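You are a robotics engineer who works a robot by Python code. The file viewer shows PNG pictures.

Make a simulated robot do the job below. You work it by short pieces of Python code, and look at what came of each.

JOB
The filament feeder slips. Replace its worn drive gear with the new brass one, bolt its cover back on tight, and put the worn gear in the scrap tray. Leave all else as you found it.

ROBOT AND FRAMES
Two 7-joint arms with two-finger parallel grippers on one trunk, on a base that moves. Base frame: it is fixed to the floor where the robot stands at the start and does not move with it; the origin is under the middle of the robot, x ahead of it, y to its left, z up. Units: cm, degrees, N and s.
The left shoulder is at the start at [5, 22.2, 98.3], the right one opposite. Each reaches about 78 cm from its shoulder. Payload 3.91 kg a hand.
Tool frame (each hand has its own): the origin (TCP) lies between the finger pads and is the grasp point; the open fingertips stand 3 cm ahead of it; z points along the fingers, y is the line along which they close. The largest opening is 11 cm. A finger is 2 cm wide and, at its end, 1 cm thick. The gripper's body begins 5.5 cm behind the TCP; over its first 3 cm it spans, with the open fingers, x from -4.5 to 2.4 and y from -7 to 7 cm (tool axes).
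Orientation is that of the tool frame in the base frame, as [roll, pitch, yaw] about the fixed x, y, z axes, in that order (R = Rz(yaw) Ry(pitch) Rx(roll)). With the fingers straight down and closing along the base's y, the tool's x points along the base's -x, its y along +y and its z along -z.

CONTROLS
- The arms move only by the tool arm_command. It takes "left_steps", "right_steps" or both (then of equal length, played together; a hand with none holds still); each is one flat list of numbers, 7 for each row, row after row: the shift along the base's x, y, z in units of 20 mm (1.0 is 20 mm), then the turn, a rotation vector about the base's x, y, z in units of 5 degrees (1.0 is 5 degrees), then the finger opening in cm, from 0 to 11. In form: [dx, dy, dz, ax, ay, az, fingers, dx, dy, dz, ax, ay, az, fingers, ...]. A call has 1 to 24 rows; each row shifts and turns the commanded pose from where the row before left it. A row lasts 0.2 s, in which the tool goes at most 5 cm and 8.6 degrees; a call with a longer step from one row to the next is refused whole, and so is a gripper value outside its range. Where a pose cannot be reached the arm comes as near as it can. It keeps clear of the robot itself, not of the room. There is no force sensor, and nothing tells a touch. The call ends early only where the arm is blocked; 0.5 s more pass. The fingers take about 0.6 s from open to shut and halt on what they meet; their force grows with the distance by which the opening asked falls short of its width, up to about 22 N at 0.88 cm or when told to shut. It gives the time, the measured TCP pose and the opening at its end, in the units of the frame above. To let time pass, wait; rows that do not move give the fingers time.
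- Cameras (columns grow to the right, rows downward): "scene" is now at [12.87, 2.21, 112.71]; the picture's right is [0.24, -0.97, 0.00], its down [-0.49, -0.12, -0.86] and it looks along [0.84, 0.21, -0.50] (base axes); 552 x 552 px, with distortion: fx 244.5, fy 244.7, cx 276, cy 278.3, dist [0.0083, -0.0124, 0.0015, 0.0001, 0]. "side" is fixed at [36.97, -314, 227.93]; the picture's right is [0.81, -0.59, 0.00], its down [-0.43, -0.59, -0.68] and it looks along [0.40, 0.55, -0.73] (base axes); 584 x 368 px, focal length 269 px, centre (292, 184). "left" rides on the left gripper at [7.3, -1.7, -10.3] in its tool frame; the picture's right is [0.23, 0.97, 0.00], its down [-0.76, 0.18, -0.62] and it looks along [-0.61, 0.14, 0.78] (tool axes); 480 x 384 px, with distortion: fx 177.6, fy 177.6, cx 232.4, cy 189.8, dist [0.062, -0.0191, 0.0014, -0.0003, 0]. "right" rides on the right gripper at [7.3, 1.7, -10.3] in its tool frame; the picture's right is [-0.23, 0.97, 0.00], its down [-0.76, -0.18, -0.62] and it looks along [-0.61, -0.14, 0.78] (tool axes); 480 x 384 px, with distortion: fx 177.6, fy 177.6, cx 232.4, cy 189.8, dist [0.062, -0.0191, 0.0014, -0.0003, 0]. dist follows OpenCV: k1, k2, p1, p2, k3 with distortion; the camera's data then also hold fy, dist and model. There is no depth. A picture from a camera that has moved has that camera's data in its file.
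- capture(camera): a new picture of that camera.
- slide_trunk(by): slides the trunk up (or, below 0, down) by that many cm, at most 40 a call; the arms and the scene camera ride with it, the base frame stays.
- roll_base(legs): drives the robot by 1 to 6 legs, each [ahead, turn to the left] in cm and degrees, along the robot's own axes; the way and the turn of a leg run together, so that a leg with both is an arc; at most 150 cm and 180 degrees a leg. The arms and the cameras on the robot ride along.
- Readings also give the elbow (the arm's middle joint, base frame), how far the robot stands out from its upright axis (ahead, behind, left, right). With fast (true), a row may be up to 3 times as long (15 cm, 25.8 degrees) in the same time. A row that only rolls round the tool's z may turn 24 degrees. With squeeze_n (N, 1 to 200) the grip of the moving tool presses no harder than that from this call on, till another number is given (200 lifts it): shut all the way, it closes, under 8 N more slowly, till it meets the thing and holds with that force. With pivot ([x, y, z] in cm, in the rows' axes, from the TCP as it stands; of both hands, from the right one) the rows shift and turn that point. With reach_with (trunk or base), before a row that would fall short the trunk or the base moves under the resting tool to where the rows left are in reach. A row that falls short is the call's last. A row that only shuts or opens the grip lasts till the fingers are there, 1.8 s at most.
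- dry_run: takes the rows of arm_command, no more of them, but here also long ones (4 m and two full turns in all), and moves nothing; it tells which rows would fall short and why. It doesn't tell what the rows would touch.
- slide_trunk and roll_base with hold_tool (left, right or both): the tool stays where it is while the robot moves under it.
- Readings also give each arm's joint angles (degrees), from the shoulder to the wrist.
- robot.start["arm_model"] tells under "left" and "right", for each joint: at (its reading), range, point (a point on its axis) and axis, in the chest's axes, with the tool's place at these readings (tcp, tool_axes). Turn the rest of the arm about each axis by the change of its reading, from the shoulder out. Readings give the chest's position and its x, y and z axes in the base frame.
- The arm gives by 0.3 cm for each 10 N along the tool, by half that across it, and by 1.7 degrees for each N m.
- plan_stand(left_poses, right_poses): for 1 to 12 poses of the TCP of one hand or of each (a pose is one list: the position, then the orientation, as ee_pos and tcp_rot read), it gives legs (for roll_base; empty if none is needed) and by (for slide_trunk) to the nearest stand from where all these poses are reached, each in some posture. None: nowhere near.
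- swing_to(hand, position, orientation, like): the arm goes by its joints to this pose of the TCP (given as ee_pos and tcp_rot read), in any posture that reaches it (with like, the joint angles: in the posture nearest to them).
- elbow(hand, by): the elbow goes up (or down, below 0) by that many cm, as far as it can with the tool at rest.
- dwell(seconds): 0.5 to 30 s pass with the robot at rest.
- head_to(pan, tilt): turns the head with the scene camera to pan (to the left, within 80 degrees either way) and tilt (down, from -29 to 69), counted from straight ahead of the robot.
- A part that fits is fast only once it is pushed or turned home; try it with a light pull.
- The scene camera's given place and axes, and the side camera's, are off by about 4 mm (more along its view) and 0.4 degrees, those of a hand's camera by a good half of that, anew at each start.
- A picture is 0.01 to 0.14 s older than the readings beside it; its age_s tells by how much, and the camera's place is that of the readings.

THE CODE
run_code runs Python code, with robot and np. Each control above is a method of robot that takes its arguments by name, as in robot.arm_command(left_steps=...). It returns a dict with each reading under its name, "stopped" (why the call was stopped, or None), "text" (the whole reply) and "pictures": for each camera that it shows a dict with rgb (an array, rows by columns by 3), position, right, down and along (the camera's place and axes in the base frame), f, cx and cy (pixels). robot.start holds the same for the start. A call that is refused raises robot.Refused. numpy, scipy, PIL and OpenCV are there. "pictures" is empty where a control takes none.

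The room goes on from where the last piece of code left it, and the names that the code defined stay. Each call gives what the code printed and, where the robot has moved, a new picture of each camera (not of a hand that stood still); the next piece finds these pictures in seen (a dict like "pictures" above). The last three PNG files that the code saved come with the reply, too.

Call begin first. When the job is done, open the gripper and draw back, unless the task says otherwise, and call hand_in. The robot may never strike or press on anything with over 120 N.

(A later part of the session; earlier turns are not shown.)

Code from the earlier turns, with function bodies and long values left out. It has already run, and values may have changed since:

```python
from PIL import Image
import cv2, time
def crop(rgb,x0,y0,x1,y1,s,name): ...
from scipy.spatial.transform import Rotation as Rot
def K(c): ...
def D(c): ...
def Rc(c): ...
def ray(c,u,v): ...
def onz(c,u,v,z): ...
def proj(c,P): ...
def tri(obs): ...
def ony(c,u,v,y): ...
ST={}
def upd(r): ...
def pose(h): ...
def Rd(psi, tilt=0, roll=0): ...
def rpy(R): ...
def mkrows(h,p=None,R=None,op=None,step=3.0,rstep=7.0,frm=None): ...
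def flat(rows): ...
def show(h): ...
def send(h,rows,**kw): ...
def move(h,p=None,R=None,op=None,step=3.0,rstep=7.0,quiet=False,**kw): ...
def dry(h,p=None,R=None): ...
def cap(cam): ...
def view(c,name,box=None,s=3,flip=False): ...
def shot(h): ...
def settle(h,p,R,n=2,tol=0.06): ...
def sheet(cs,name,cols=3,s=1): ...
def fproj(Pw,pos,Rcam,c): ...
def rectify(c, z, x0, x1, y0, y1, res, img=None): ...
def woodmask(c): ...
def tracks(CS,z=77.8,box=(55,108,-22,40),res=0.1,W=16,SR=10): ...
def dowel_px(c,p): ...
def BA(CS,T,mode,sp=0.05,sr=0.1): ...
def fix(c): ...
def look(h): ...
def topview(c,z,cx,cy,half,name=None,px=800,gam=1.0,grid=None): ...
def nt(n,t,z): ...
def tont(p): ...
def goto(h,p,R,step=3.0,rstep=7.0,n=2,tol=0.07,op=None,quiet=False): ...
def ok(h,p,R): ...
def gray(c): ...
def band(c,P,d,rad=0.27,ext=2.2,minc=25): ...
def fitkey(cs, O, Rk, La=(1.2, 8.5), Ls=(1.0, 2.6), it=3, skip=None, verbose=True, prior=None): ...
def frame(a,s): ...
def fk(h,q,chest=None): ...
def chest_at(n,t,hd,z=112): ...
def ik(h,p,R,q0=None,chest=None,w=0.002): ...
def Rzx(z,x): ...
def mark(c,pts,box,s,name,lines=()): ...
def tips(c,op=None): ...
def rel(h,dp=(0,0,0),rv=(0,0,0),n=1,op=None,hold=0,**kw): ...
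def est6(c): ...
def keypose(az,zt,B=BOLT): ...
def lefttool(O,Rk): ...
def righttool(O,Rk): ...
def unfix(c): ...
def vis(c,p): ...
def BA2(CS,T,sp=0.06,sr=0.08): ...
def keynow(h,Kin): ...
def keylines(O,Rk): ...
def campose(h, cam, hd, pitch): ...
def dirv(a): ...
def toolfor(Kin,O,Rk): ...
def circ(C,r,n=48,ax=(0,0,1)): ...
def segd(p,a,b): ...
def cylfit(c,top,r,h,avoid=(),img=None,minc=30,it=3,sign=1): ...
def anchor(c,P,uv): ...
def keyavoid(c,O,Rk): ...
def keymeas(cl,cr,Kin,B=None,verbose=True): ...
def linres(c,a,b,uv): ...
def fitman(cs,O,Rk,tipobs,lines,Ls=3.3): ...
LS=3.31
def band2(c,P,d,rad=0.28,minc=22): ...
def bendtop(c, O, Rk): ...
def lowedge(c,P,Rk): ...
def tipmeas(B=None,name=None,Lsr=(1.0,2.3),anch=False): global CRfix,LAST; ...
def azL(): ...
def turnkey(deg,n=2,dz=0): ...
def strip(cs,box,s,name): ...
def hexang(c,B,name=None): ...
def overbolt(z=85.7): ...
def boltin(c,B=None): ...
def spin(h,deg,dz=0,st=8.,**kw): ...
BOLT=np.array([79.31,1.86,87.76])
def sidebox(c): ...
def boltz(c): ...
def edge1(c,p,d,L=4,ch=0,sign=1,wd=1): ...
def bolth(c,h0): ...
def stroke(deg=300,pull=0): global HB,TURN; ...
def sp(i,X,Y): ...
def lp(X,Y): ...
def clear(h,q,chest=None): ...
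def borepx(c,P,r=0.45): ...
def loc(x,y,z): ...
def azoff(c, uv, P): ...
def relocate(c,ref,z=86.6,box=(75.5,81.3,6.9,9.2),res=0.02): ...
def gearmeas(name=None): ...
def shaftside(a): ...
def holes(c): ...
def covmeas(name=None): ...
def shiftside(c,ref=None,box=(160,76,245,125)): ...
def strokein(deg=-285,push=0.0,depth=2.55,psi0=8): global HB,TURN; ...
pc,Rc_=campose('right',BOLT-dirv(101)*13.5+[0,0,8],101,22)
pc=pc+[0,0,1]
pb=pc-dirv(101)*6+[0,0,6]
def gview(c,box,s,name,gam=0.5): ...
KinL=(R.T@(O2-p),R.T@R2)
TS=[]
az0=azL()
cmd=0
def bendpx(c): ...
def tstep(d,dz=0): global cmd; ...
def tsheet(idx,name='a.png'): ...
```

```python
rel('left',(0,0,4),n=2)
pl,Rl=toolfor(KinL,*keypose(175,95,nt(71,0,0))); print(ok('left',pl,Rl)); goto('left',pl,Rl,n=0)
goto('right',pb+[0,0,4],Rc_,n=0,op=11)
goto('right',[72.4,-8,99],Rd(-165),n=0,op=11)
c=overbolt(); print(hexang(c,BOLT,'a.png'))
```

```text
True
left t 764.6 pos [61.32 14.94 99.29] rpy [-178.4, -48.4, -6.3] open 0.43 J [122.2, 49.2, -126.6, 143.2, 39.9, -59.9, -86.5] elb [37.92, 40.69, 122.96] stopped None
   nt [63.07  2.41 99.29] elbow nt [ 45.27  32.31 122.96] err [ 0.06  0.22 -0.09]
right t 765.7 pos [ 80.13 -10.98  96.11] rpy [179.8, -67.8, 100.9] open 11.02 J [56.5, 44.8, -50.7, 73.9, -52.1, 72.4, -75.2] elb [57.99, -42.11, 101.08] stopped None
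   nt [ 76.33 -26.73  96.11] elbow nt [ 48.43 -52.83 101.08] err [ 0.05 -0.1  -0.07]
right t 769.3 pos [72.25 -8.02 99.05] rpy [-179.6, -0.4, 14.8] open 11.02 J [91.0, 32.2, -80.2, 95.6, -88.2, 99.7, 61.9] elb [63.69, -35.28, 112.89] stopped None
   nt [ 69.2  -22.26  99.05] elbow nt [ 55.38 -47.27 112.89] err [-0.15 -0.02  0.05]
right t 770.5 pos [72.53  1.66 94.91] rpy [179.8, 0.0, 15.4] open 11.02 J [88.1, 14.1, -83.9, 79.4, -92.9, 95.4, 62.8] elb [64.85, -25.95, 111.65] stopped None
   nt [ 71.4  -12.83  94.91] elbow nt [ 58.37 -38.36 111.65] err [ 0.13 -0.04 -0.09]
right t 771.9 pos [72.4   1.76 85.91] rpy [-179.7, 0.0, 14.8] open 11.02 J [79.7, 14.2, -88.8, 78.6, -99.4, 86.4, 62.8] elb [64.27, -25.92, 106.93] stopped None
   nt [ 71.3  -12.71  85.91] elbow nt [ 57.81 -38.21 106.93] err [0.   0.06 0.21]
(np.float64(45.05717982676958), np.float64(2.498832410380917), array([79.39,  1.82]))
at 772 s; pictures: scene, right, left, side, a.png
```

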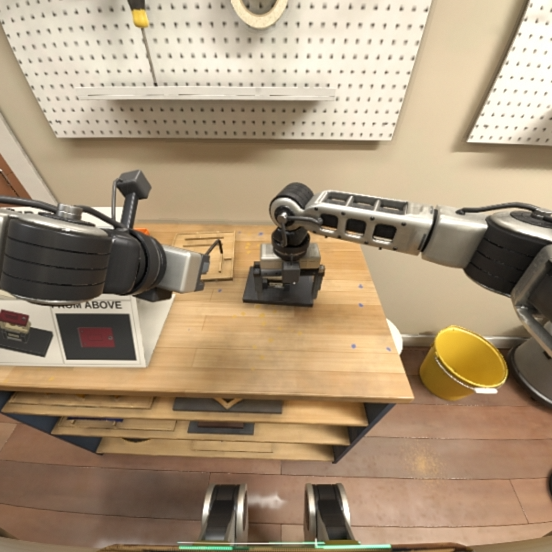

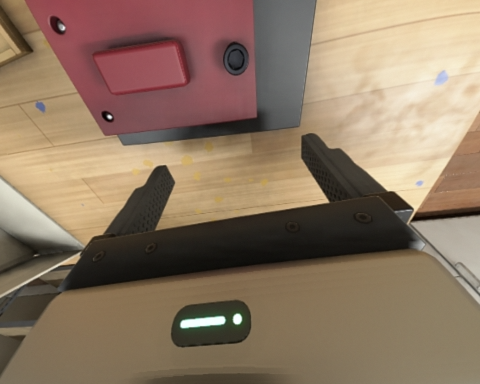

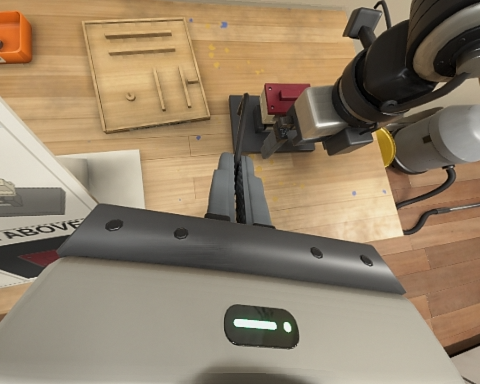

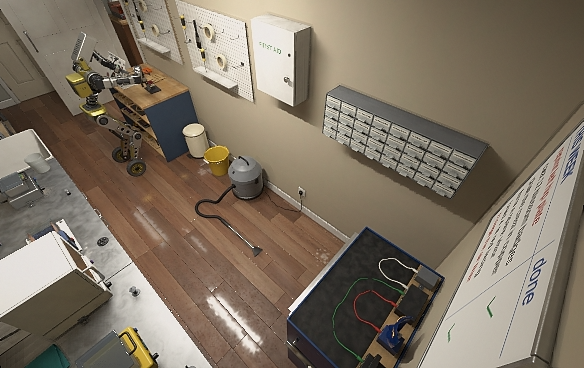

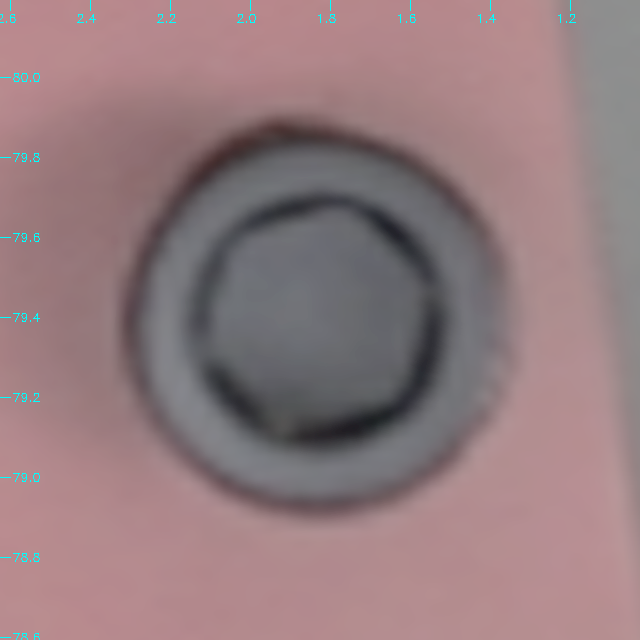

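```python
CT1=c
p,R=pose('right'); goto('right',[p[0],p[1],96],R,n=0,op=11,quiet=True)
goto('right',[72.4,-8,99],Rd(-165),n=0,op=11,quiet=True)
goto('right',pb+[0,0,4],Rc_,n=0,op=11,quiet=True)
goto('right',pb,Rc_,n=0,op=11,quiet=True)
goto('right',pc,Rc_,n=0,step=2,op=11)
pl,Rl=toolfor(KinL,*keypose(165,BOLT[2]+6,BOLT)); print(ok('left',pl,Rl)); goto('left',pl,Rl,n=0)
pl,Rl=toolfor(KinL,*keypose(165,BOLT[2]+0.9,BOLT)); goto('left',pl,Rl,n=0,step=1.5)
upd(robot.dwell(seconds=0.5))
e=tipmeas(name='tm.png')
cl,cr=LAST
gview(cr,(135,5,255,110),8,'a.png',0.6); gview(cl,(225,85,258,160),12,'b.png',0.6)
```

```text
right t 780.5 pos [78.88 -5.3  85.74] rpy [179.6, -68.2, 101.2] open 11.02 J [49.8, 34.9, -55.4, 66.2, -54.2, 64.6, -85.8] elb [58.06, -38.12, 96.93] stopped None
   nt [ 76.24 -20.92  85.74] elbow nt [ 49.29 -48.93  96.93] err [-0.05 -0.31 -0.44]
True
left t 782.0 pos [71.17  3.67 98.23] rpy [-177.8, -48.8, -16.4] open 0.43 J [114.4, 22.8, -118.3, 118.1, 46.1, -51.4, -89.5] elb [47.97, 31.41, 122.75] stopped None
   nt [ 70.47 -10.59  98.23] elbow nt [ 53.27  21.22 122.75] err [-0.05 -0.19  0.09]
left t 783.2 pos [71.11  3.89 92.84] rpy [-177.7, -49.0, -16.9] open 0.43 J [106.3, 22.4, -120.8, 116.9, 35.1, -51.8, -85.3] elb [49.42, 31.85, 119.11] stopped None
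   nt [ 70.46 -10.37  92.84] elbow nt [ 54.78  21.36 119.11] err [-0.11  0.03 -0.2 ]
tip-bolt [np.float64(-0.024), np.float64(0.012), np.float64(0.957)] reading [-0.12  0.17  0.73] n 7 rms 0.45 left fit 12 s [ 0.  0. -1.] az 165.0
at 784 s; pictures: scene, right, left, side, tm.png, a.png, b.png
```

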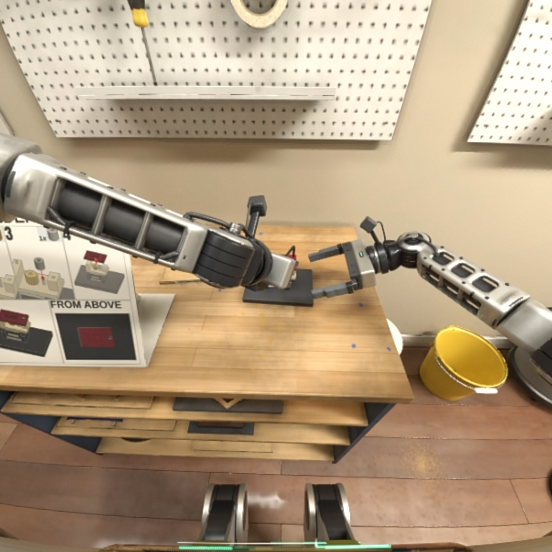

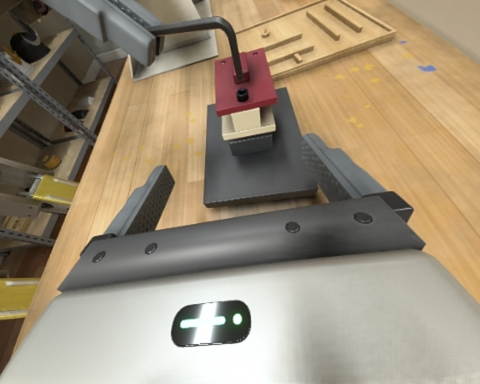

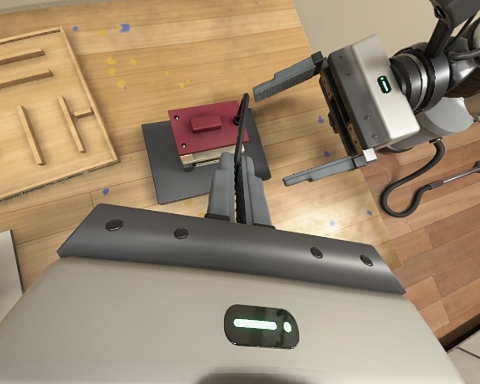

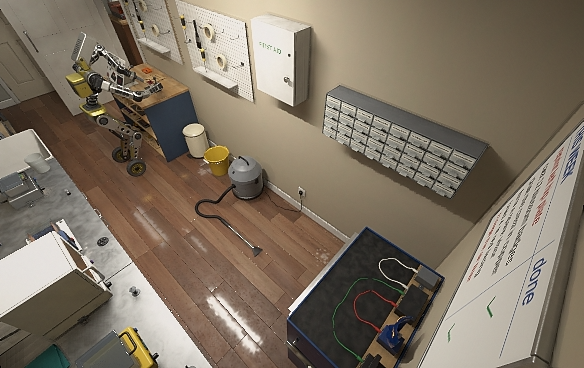

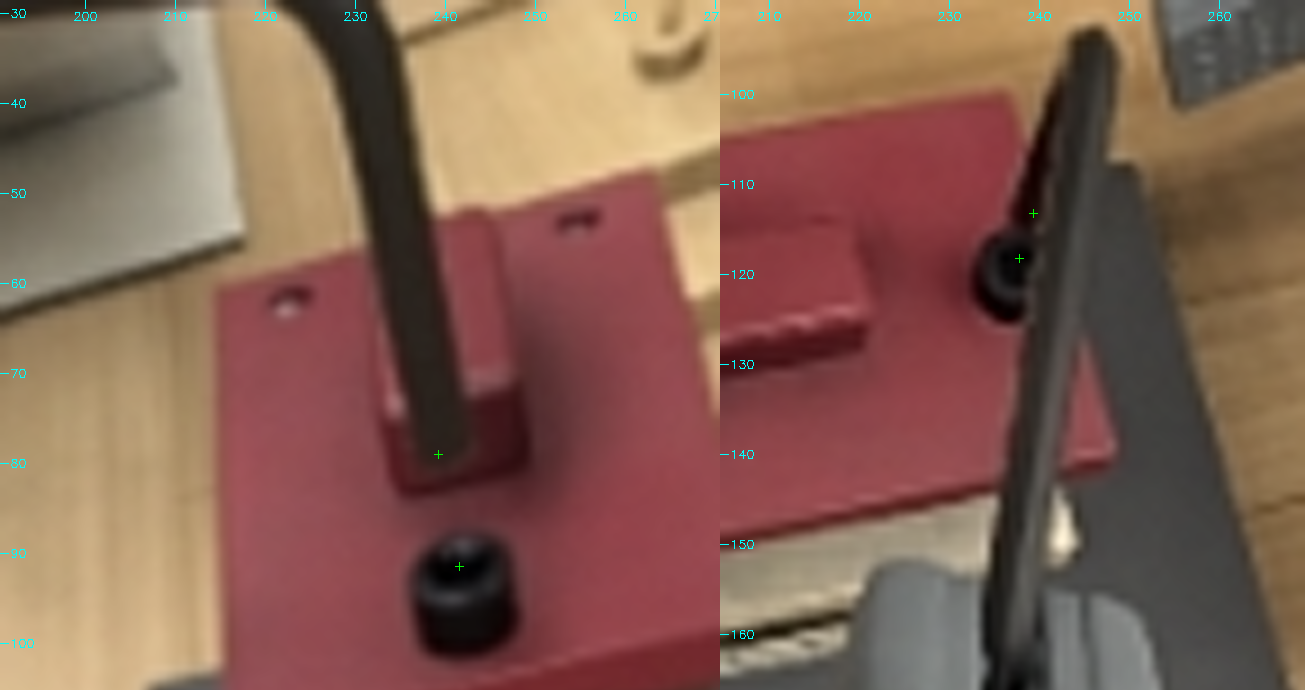

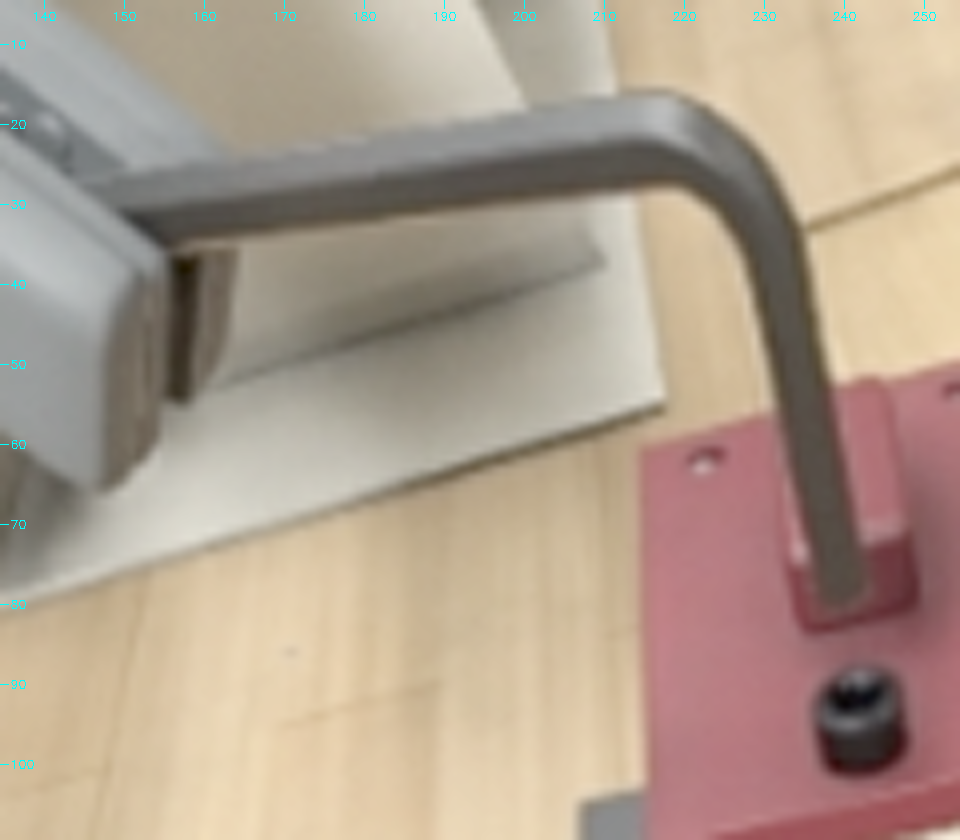

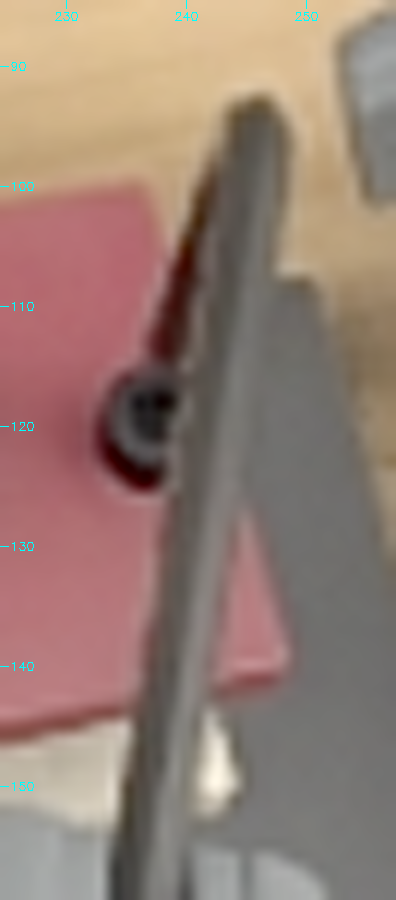

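```python
cs_,O,Rk=keymeas(cl,cr,KinL)
lines=[]
for l in np.linspace(1.0,2.4,5):
    o=band2(cs_[1],O+l*Rk[:,1],Rk[:,1])
    if o is not None: lines.append((1,1,o))
lines+=[(1,0,np.array(x)) for x in [(160,29.5),(180,26.8),(200,23.9),(210,22.4)]]
ll=[(0,0,np.array(x)) for x in [(245.6,99),(242.8,119),(237.9,150)]]
O2,R2,L2=fitman(cs_,O,Rk,[(0,np.array([238.9,113.1])),(1,np.array([239.5,79.0]))],lines+ll,Ls=LS)
print(O2-O,R2.round(3), O2+L2*R2[:,1]-BOLT, np.degrees(Rot.from_matrix(R2@Rk.T).as_rotvec()))
p,R=cl['tp'],cl['tR']
KinL=(R.T@(O2-p),R.T@R2); TIPPX=np.array([238.9,113.1]); print(KinL)
pl,Rl=toolfor(KinL,*keypose(165,BOLT[2]+0.6,BOLT)); goto('left',pl,Rl,n=0,step=1.5); upd(robot.dwell(seconds=0.5))
e=tipmeas(name='tm.png')
```

```text
left bolt px (array([237.75, 118.15]), 12, np.float64(0.0), np.float64(0.09)) shift [ 0.46 -0.6 ]
right bolt px (array([241.48,  91.34]), 62, np.float64(-0.52), np.float64(0.49)) shift [-0.02 -0.04]
res [ 0.01 -0.19  0.31 -0.   -0.05 -0.04 -0.04 -0.11 -0.19 -0.06 -0.06  0.03  0.09 -0.04 -0.19  0.13] Ls 3.3834829410559557
[ 0.04 -0.17  0.26] [[-0.97  0.03 -0.26]
 [ 0.26  0.01 -0.97]
 [-0.02 -1.   -0.02]] [0.02 0.04 0.93] [ 0.76 -1.64  0.22]
(array([ 4.93, -0.01,  6.87]), array([[-0.68, -0.74,  0.01],
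       [ 0.01,  0.  ,  1.  ],
       [-0.74,  0.68,  0.  ]]))
left t 784.2 pos [71.42  4.04 92.71] rpy [-179.5, -47.7, -15.6] open 0.43 J [106.4, 22.5, -120.9, 115.7, 37.1, -49.9, -86.4] elb [49.14, 31.44, 118.9] stopped None
   nt [ 70.79 -10.28  92.71] elbow nt [ 54.42  21.01 118.9 ] err [ 0.21 -0.04  0.04]
tip-bolt [np.float64(0.125), np.float64(0.044), np.float64(0.669)] reading [ 0.21 -0.01  0.65] n 7 rms 0.18 left fit 17 s [ 0.01  0.   -1.  ] az 165.2
at 785 s; pictures: scene, side, tm.png
```

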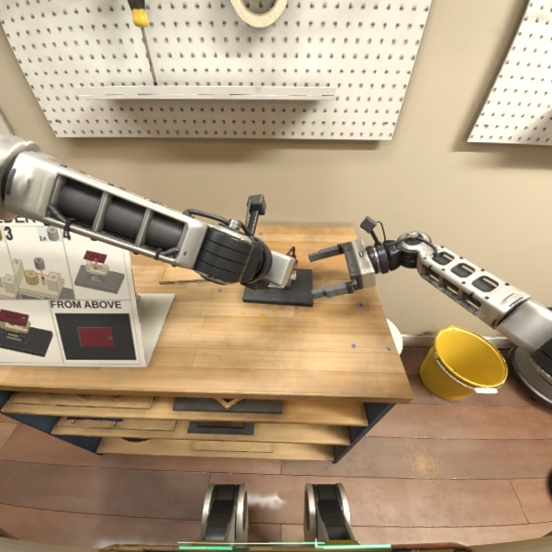

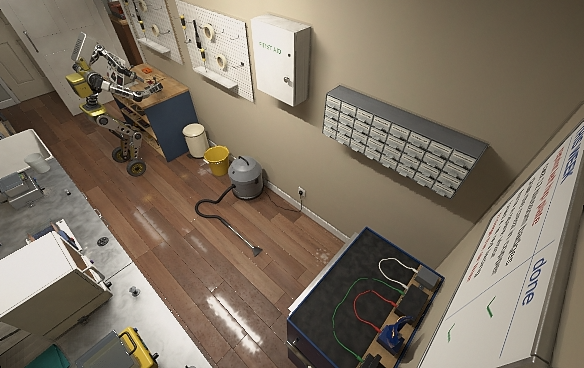

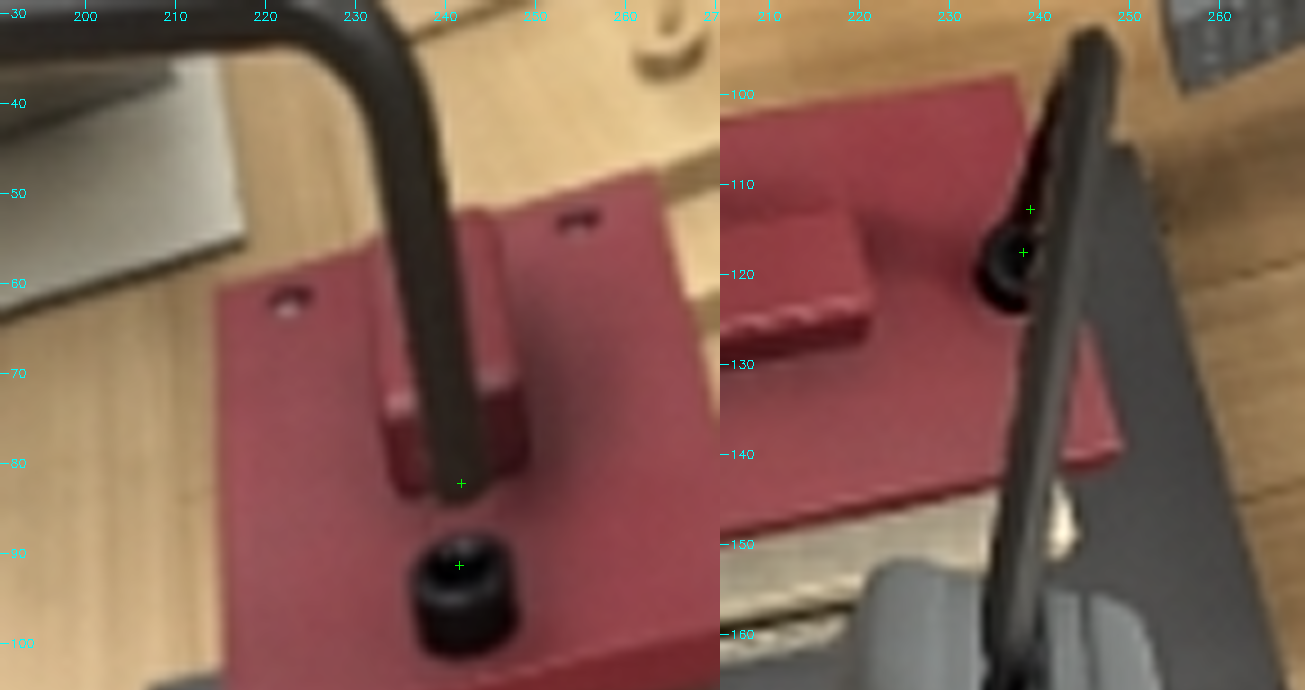

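```python
rel('left',(-e[0]*.9,-e[1]*.9,0.33-e[2]),n=1,hold=3); upd(robot.dwell(seconds=0.5))
e=tipmeas(name='tm.png')
for i in range(2):
    if np.hypot(e[0],e[1])<0.06: break
    rel('left',(-e[0]*.8,-e[1]*.8,(0.3-e[2])*.7),n=1,hold=3); upd(robot.dwell(seconds=0.5))
    e=tipmeas(name='tm.png')
```

```text
tip-bolt [np.float64(-0.067), np.float64(-0.042), np.float64(0.279)] reading [-0.09 -0.16  0.3 ] n 7 rms 0.3 left fit 20 s [ 0.01  0.   -1.  ] az 165.2
tip-bolt [np.float64(0.028), np.float64(0.013), np.float64(0.253)] reading [-0.02  0.    0.27] n 7 rms 0.12 left fit 19 s [ 0.01  0.   -1.  ] az 165.2
at 788 s; pictures: scene, left, side, tm.png
```

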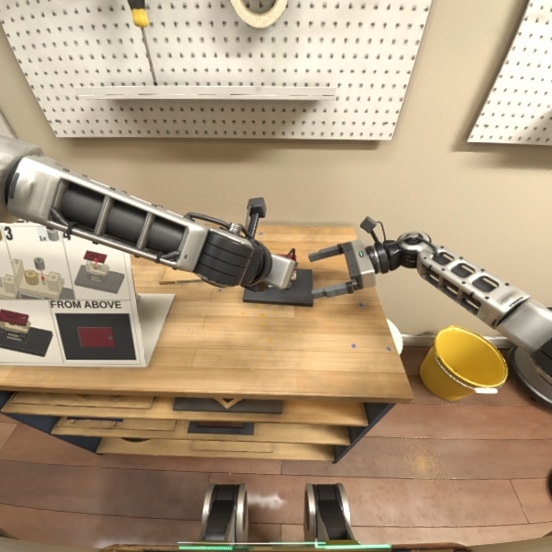

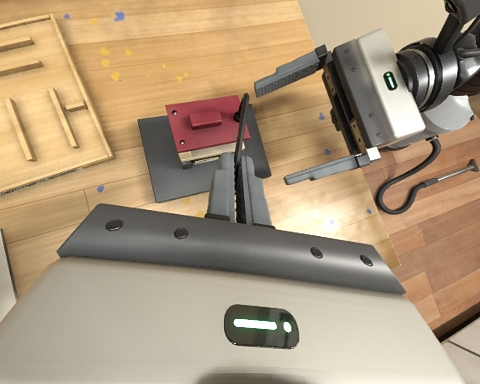

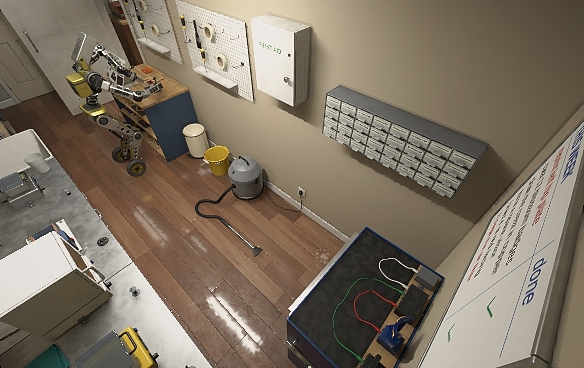

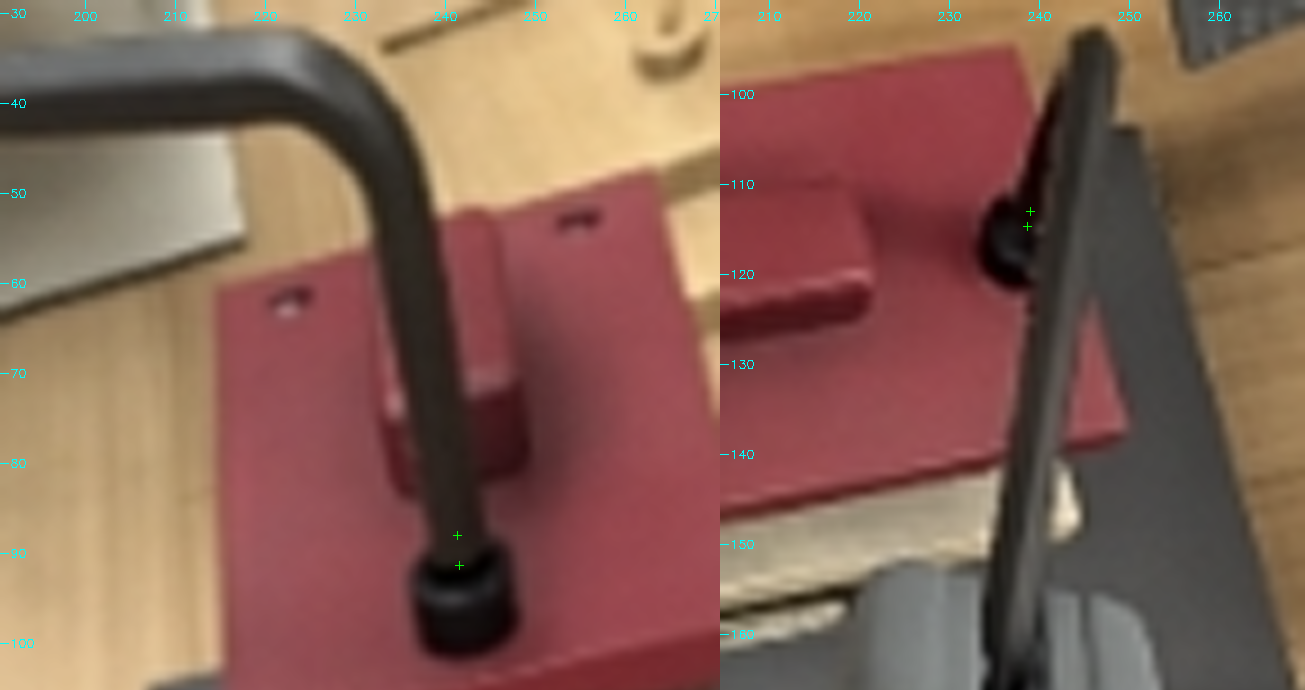

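```python
rel('left',(-0.01,0,-0.56),n=3,hold=3); upd(robot.dwell(seconds=0.5))
e=tipmeas(name='tm.png',Lsr=(1.0,2.2)); show('left')
```

```text
tip-bolt [np.float64(-0.001), np.float64(0.17), np.float64(-0.271)] reading [ 0.09  0.05 -0.27] n 6 rms 0.06 left fit 7 s [-0.  0. -1.] az 164.8
left t 789.3 pos [71.32  4.15 91.84] rpy [-179.5, -47.3, -16.0] open 0.43 J [105.4, 22.6, -121.4, 115.4, 36.1, -49.3, -86.5] elb [49.62, 31.62, 118.26] stopped None
at 789 s; pictures: scene, left, side, tm.png
```

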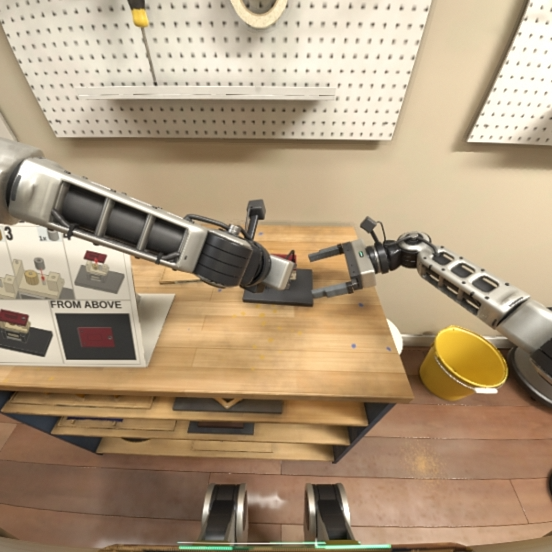

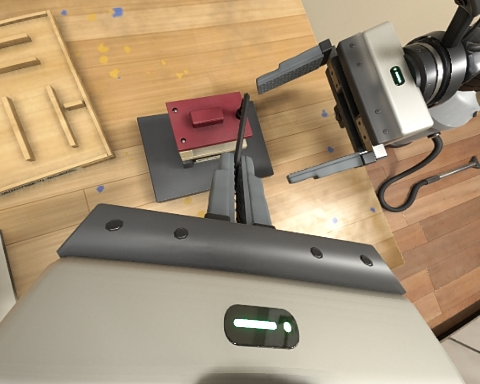

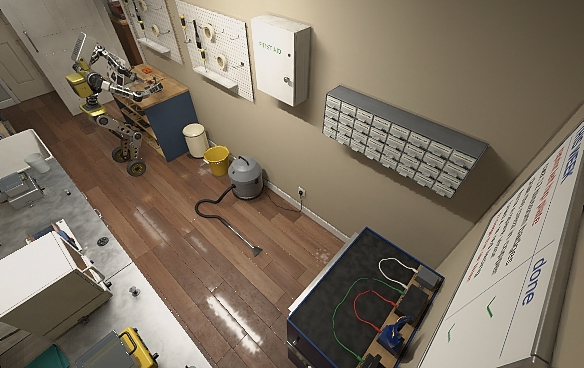

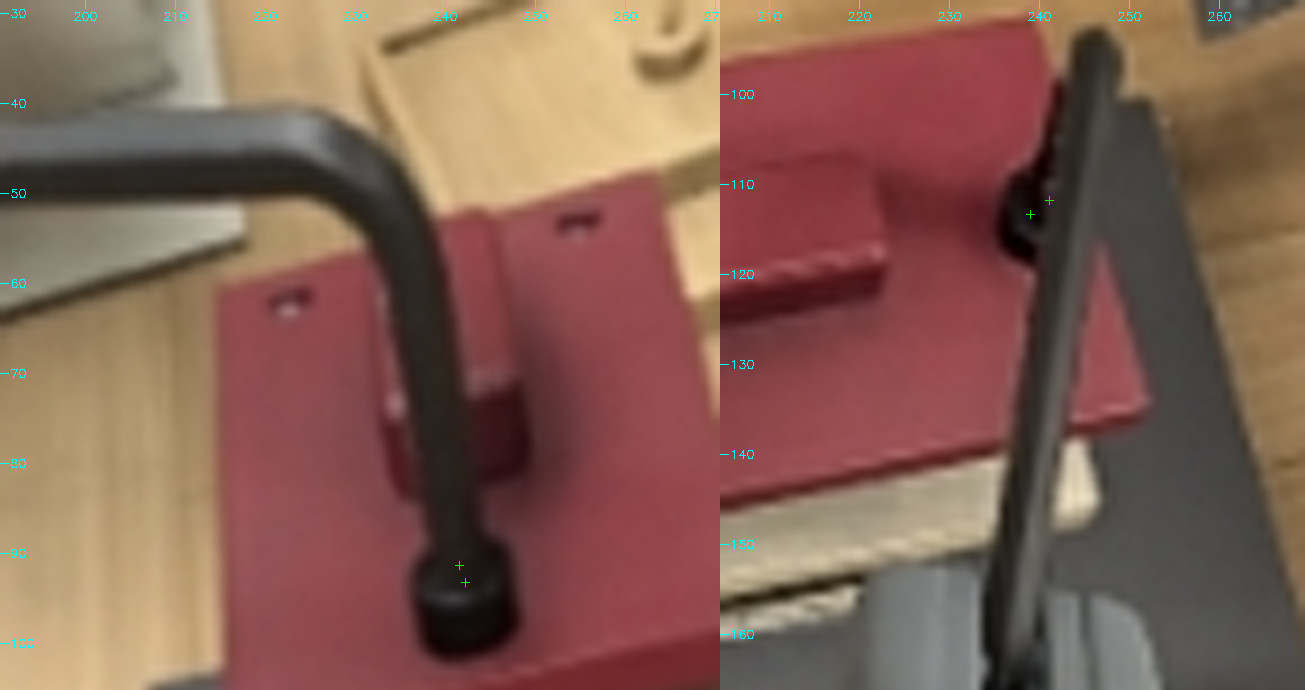

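```python
TS1=TS; TS=[]; az0=165.05; cmd=0
for i in range(6):
    tstep(-2.5)
    if TS[-1][1]-az0-cmd>1.0: break
def tsheet(idx,name='a.png'):
    idx=list(idx)
    u,v=proj(TS[idx[-1]][3],BOLT).astype(int)
    top=np.hstack([cv2.resize(TS[i][2]['rgb'][85:175,220:265],None,fx=6,fy=6,interpolation=cv2.INTER_CUBIC) for i in idx])
    for k in range(len(idx)):
        for uv in [TIPPX,(245.8,92.8),(237.9,150)]: cv2.drawMarker(top,(int((uv[0]-220+.5)*6)+270*k,int((uv[1]-85+.5)*6)),(0,255,0),cv2.MARKER_CROSS,9,1)
    bot=np.hstack([cv2.resize(TS[i][3]['rgb'][max(v-60,0):max(v-60,0)+80,u-38:u+16],None,fx=5,fy=5,interpolation=cv2.INTER_CUBIC) for i in idx])
    Image.fromarray(np.vstack([top,bot])).save(name)
tsheet(range(len(TS))); show('left'); print(clear('left',ST['left_joint angles']))
```

```text
cmd az 162.6 meas 162.4 lag -0.19 tip [ 0.07  0.15 -0.25] s [ 0.01  0.   -1.  ] open 0.43 None
cmd az 160.1 meas 160.0 lag -0.01 tip [ 0.1   0.11 -0.31] s [-0.    0.01 -1.  ] open 0.43 None
cmd az 157.6 meas 157.6 lag 0.01 tip [ 0.03 -0.04 -0.34] s [ 0.    0.01 -1.  ] open 0.43 None
cmd az 155.1 meas 154.7 lag -0.38 tip [ 0.06 -0.16 -0.34] s [ 0. -0. -1.] open 0.43 None
cmd az 152.6 meas 152.5 lag -0.03 tip [ 0.01  0.04 -0.32] s [-0. -0. -1.] open 0.43 None
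cmd az 150.1 meas 150.2 lag 0.19 tip [ 0.06  0.04 -0.38] s [ 0. -0. -1.] open 0.43 None
left t 795.9 pos [72.1   6.11 91.7 ] rpy [-179.8, -47.5, -30.3] open 0.43 J [109.0, 28.2, -127.6, 112.3, 37.2, -28.6, -100.3] elb [47.16, 34.09, 119.82] stopped None
[np.float64(24.1), np.float64(15.3), np.float64(16.8)]
at 796 s; pictures: scene, left, side, a.png
```

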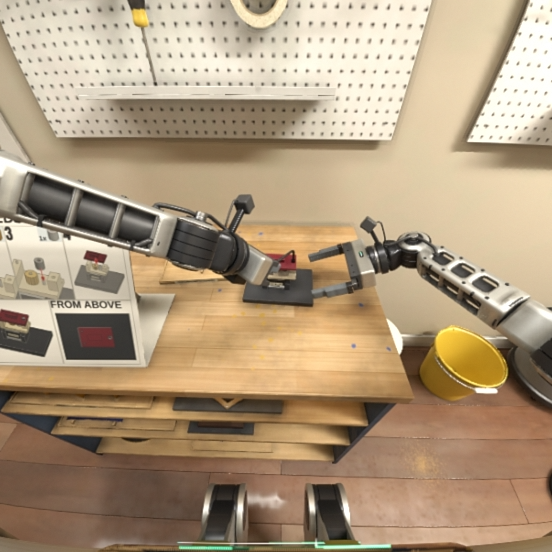

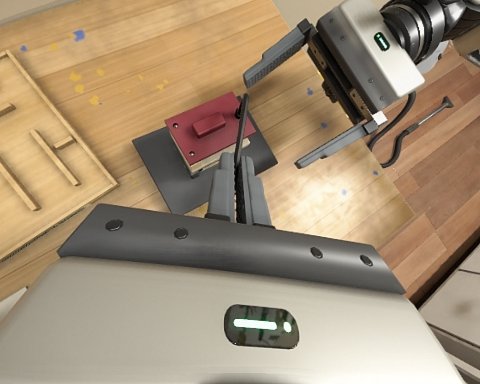

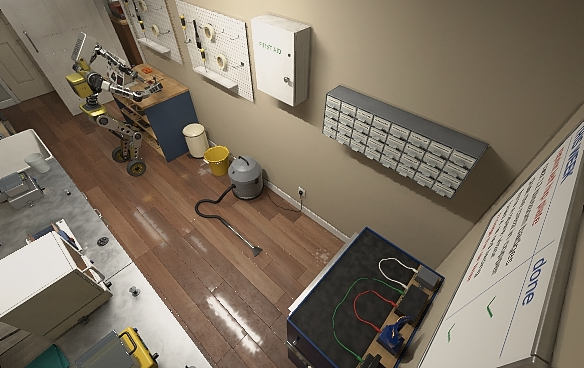

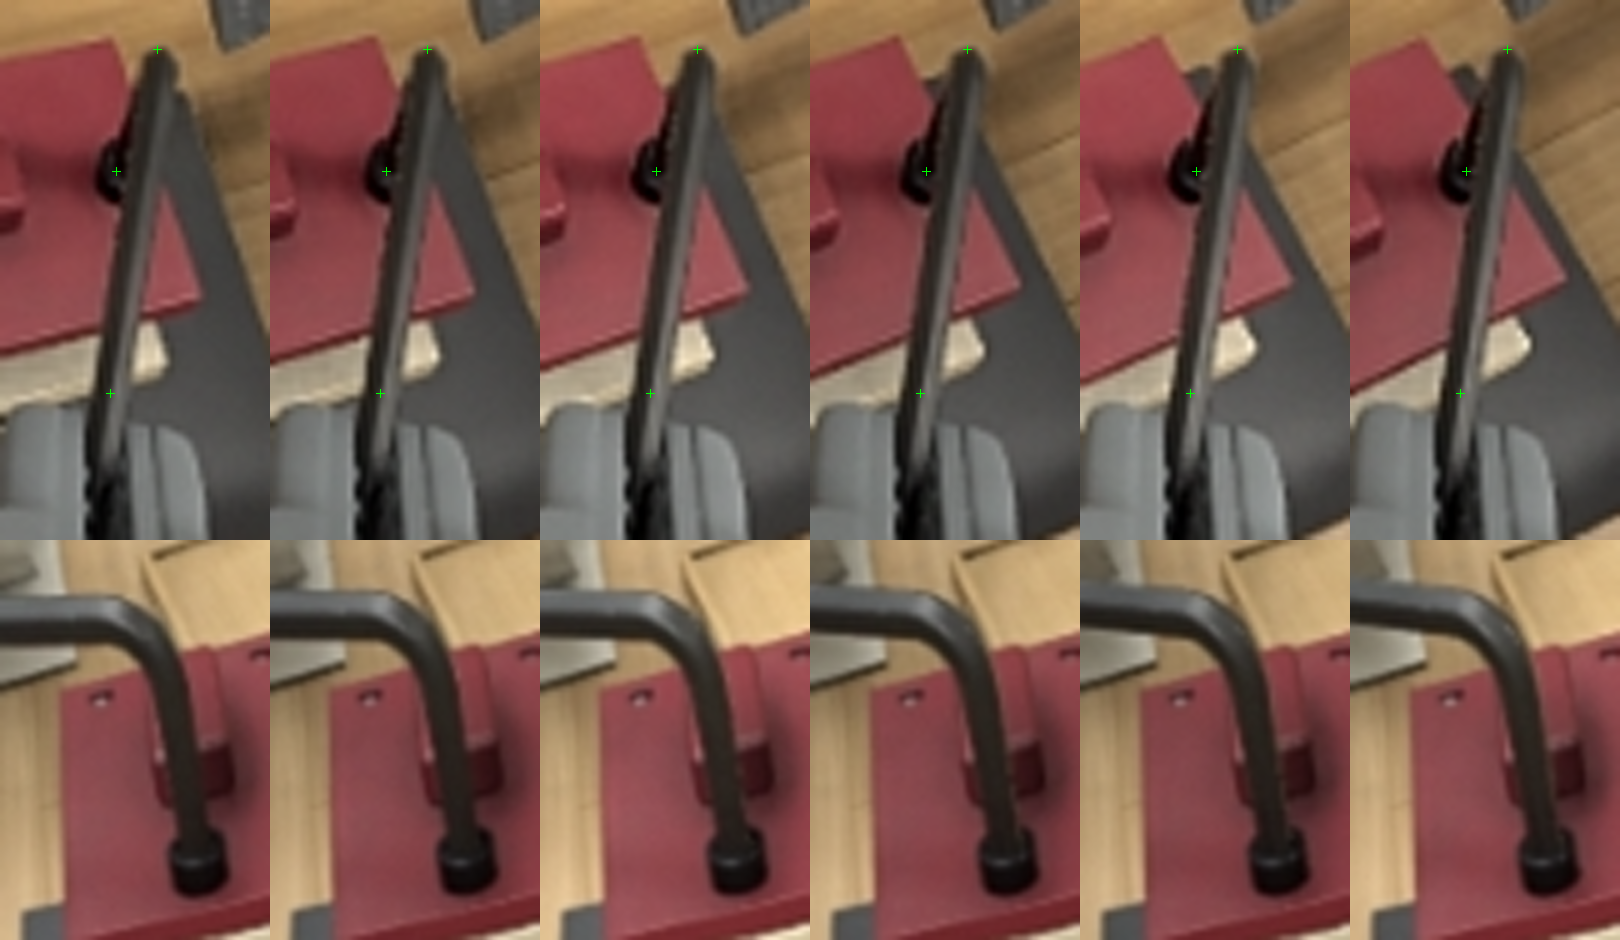

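```python
for i in range(4):
    tstep(-2.5)
    if TS[-1][1]-az0-cmd>1.2: break
tsheet(range(len(TS)-5,len(TS))); show('left'); print(clear('left',ST['left_joint angles']))
```

```text
cmd az 147.6 meas 147.4 lag -0.18 tip [-0.03 -0.09 -0.17] s [ 0. -0. -1.] open 0.43 None
cmd az 145.1 meas 145.3 lag 0.24 tip [-0.    0.05 -0.26] s [-0.    0.01 -1.  ] open 0.43 None
cmd az 142.6 meas 142.5 lag -0.01 tip [ 0.07 -0.22 -0.11] s [ 0. -0. -1.] open 0.43 None
cmd az 140.1 meas 140.2 lag 0.14 tip [ 0.15 -0.06 -0.2 ] s [-0. -0. -1.] open 0.43 None
left t 800.3 pos [73.05  7.22 91.89] rpy [-180.0, -47.4, -40.2] open 0.43 J [114.8, 26.3, -136.8, 107.0, 42.1, -10.4, -108.8] elb [46.97, 33.56, 122.07] stopped None
[np.float64(26.2), np.float64(12.8), np.float64(13.3)]
at 800 s; pictures: scene, left, side, a.png
```

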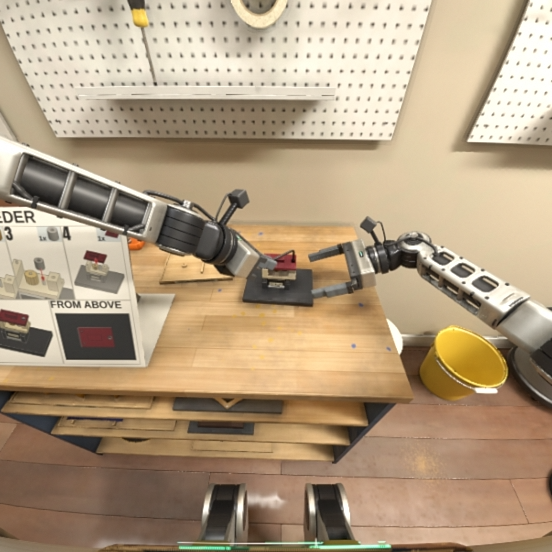

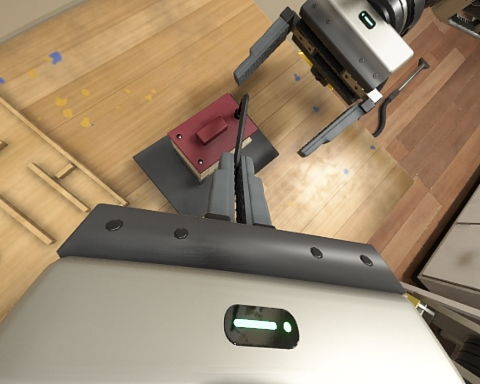

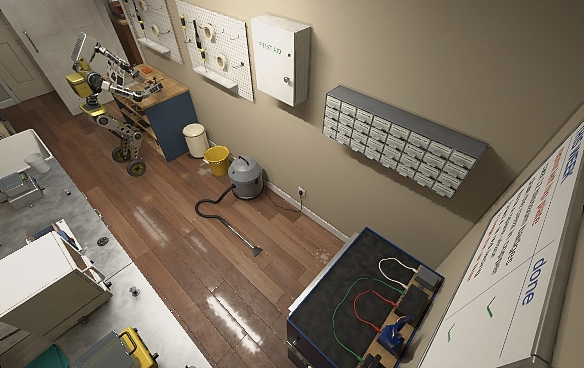

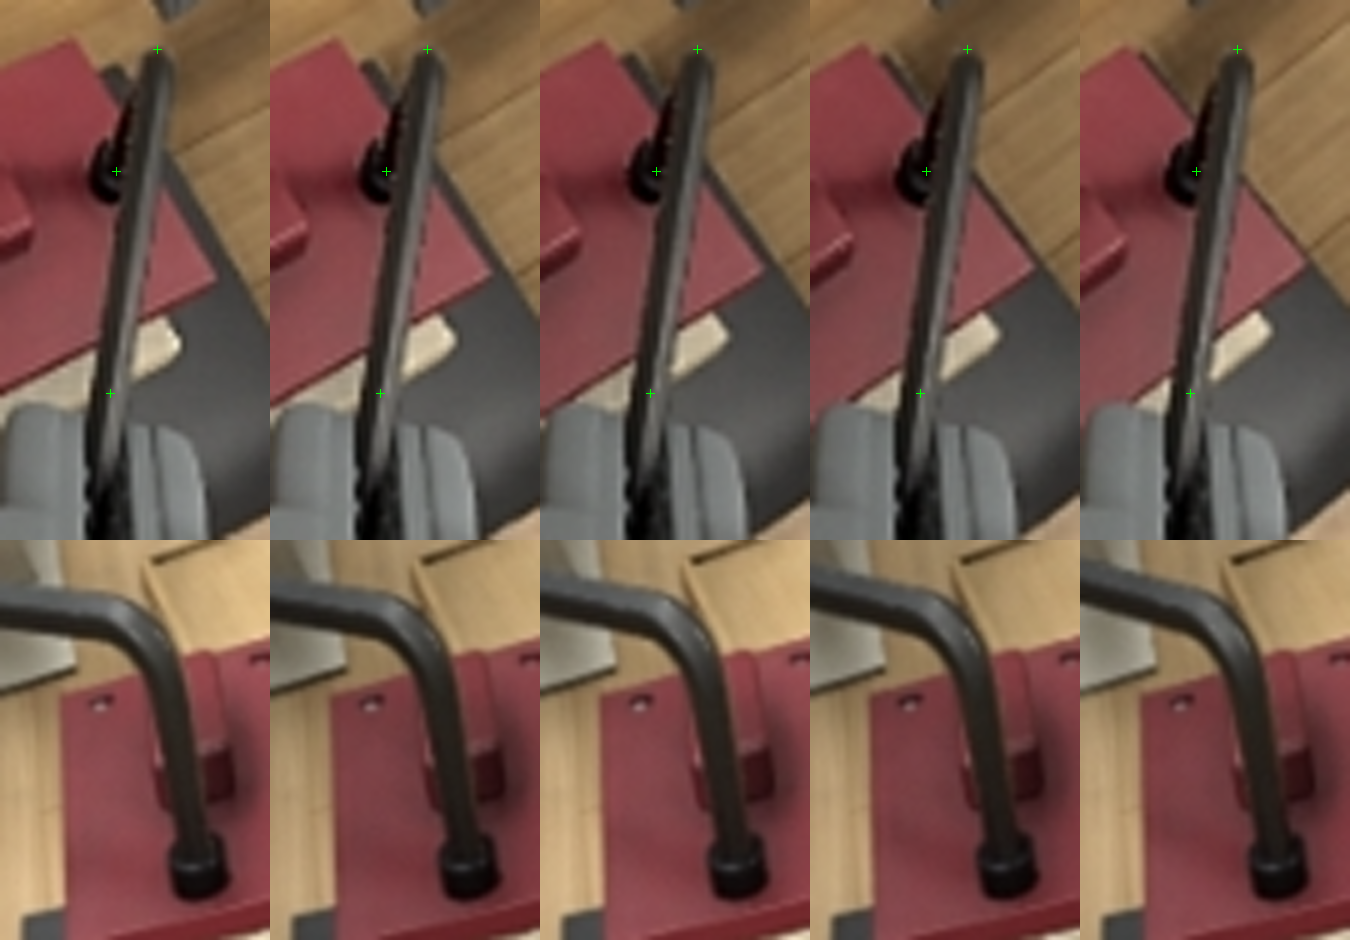

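```python
TS2=TS
tstep(2.5)
rel('left',(0,0,1.0),n=4,hold=2); rel('left',(0,0,2.0),n=2,hold=1)
cl=look('left'); gview(cl,(225,85,258,160),12,'b.png',0.6)
pl,Rl=toolfor(KinL,*keypose(170,BOLT[2]+6,BOLT)); goto('left',pl,Rl,n=0)
def parkL():
    pl,Rl=toolfor(KinL,*keypose(175,95,nt(71,0,0))); goto('left',pl,Rl,n=0)
def r_side2top():
    goto('right',pb,Rc_,n=0,op=11,quiet=True); goto('right',pb+[0,0,4],Rc_,n=0,op=11,quiet=True)
    goto('right',[72.4,-8,99],Rd(-165),n=0,op=11,quiet=True)
def r_top2side():
    p,R=pose('right'); goto('right',[p[0],p[1],96],R,n=0,op=11,quiet=True)
    goto('right',[72.4,-8,99],Rd(-165),n=0,op=11,quiet=True)
    goto('right',pb+[0,0,4],Rc_,n=0,op=11,quiet=True); goto('right',pb,Rc_,n=0,op=11,quiet=True)
parkL(); r_side2top()
c=overbolt(); CT2=c; print(hexang(c,BOLT,'a.png'))
```

```text
cmd az 142.6 meas 142.6 lag 0.09 tip [ 0.03 -0.12 -0.31] s [ 0. -0. -1.] open 0.43 None
left t 805.1 pos [70.97  3.55 99.04] rpy [-179.0, -48.3, -10.4] open 0.01 J [121.1, 18.1, -122.3, 117.7, 50.4, -51.2, -81.5] elb [47.99, 29.24, 126.03] stopped None
   nt [ 70.25 -10.67  99.04] elbow nt [ 52.86  19.09 126.03] err [-0.08  0.19  0.97]
left t 806.5 pos [61.2 14.9 99.4] rpy [180.0, -47.4, -5.8] open 0.01 J [124.6, 50.0, -126.7, 142.8, 44.0, -57.5, -88.8] elb [37.15, 41.11, 123.02] stopped None
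   nt [62.94  2.4  99.4 ] elbow nt [ 44.6   32.88 123.02] err [-0.02 -0.03  0.09]
right t 813.3 pos [72.38  1.69 94.85] rpy [-179.8, 0.0, 15.0] open 11.02 J [90.2, 14.9, -86.1, 80.5, -90.3, 93.7, 63.6] elb [65.12, -26.42, 111.98] stopped None
   nt [ 71.26 -12.77  94.85] elbow nt [ 58.55 -38.87 111.98] err [-0.02 -0.01 -0.15]
STOP clock: 814.9
left_ee_pos: [61.22, 14.94, 99.39]
left_tcp_rot: [179.9, -47.3, -5.8]
left_opening: 0.01
left_joint angles: [126.3, 50.1, -126.2, 142.7, 46.5, -57.3, -89.9]
left_elbow: [36.65, 41.09, 122.87]
right_ee_pos: [72.64, 2.75, 89.33]
right_tcp_rot: [-172.6, -1.6, 15.7]
right_opening: 11.02
right_joint angles: [83.2, 17.2, -86.7, 81.8, -94.5, 83.1, 61.6]
right_elbow: [64.67, -27.6, 108.21]
right joints allow a turn about the tool's z of: [110.0, -230.0]
trunk travel left (down, up): [-35.8, 12.4]
robot x, y, heading: [25.15, -6.95, 13.0]
stands out: [58.4, 29.3, 51.0, 35.2]
chest position: [25.0, -6.84, 111.49]
chest axes: [[0.974, 0.2266, -0.0003], [-0.2266, 0.974, -0.0004], [0.0002, 0.0005, 1.0]]
head pan, tilt: [0.1, 45.0]
stopped in row 5 (right hand): the arm was blocked; the commanded pose is now the measured one
right t 814.9 pos [72.64  2.75 89.33] rpy [-172.6, -1.6, 15.7] open 11.02 J [83.2, 17.2, -86.7, 81.8, -94.5, 83.1, 61.6] elb [64.67, -27.6, 108.21] stopped stopped in row 5 (right hand): the arm was blocked; the commanded pose is now the measured one
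   nt [ 71.73 -11.79  89.33] elbow nt [ 57.87 -39.94 108.21] err [0.24 1.05 3.63]
(np.float64(50.14601258494357), np.float64(0.1490819313129862), array([79.23,  1.84]))
at 816 s; pictures: scene, right, left, side, b.png, a.png
```

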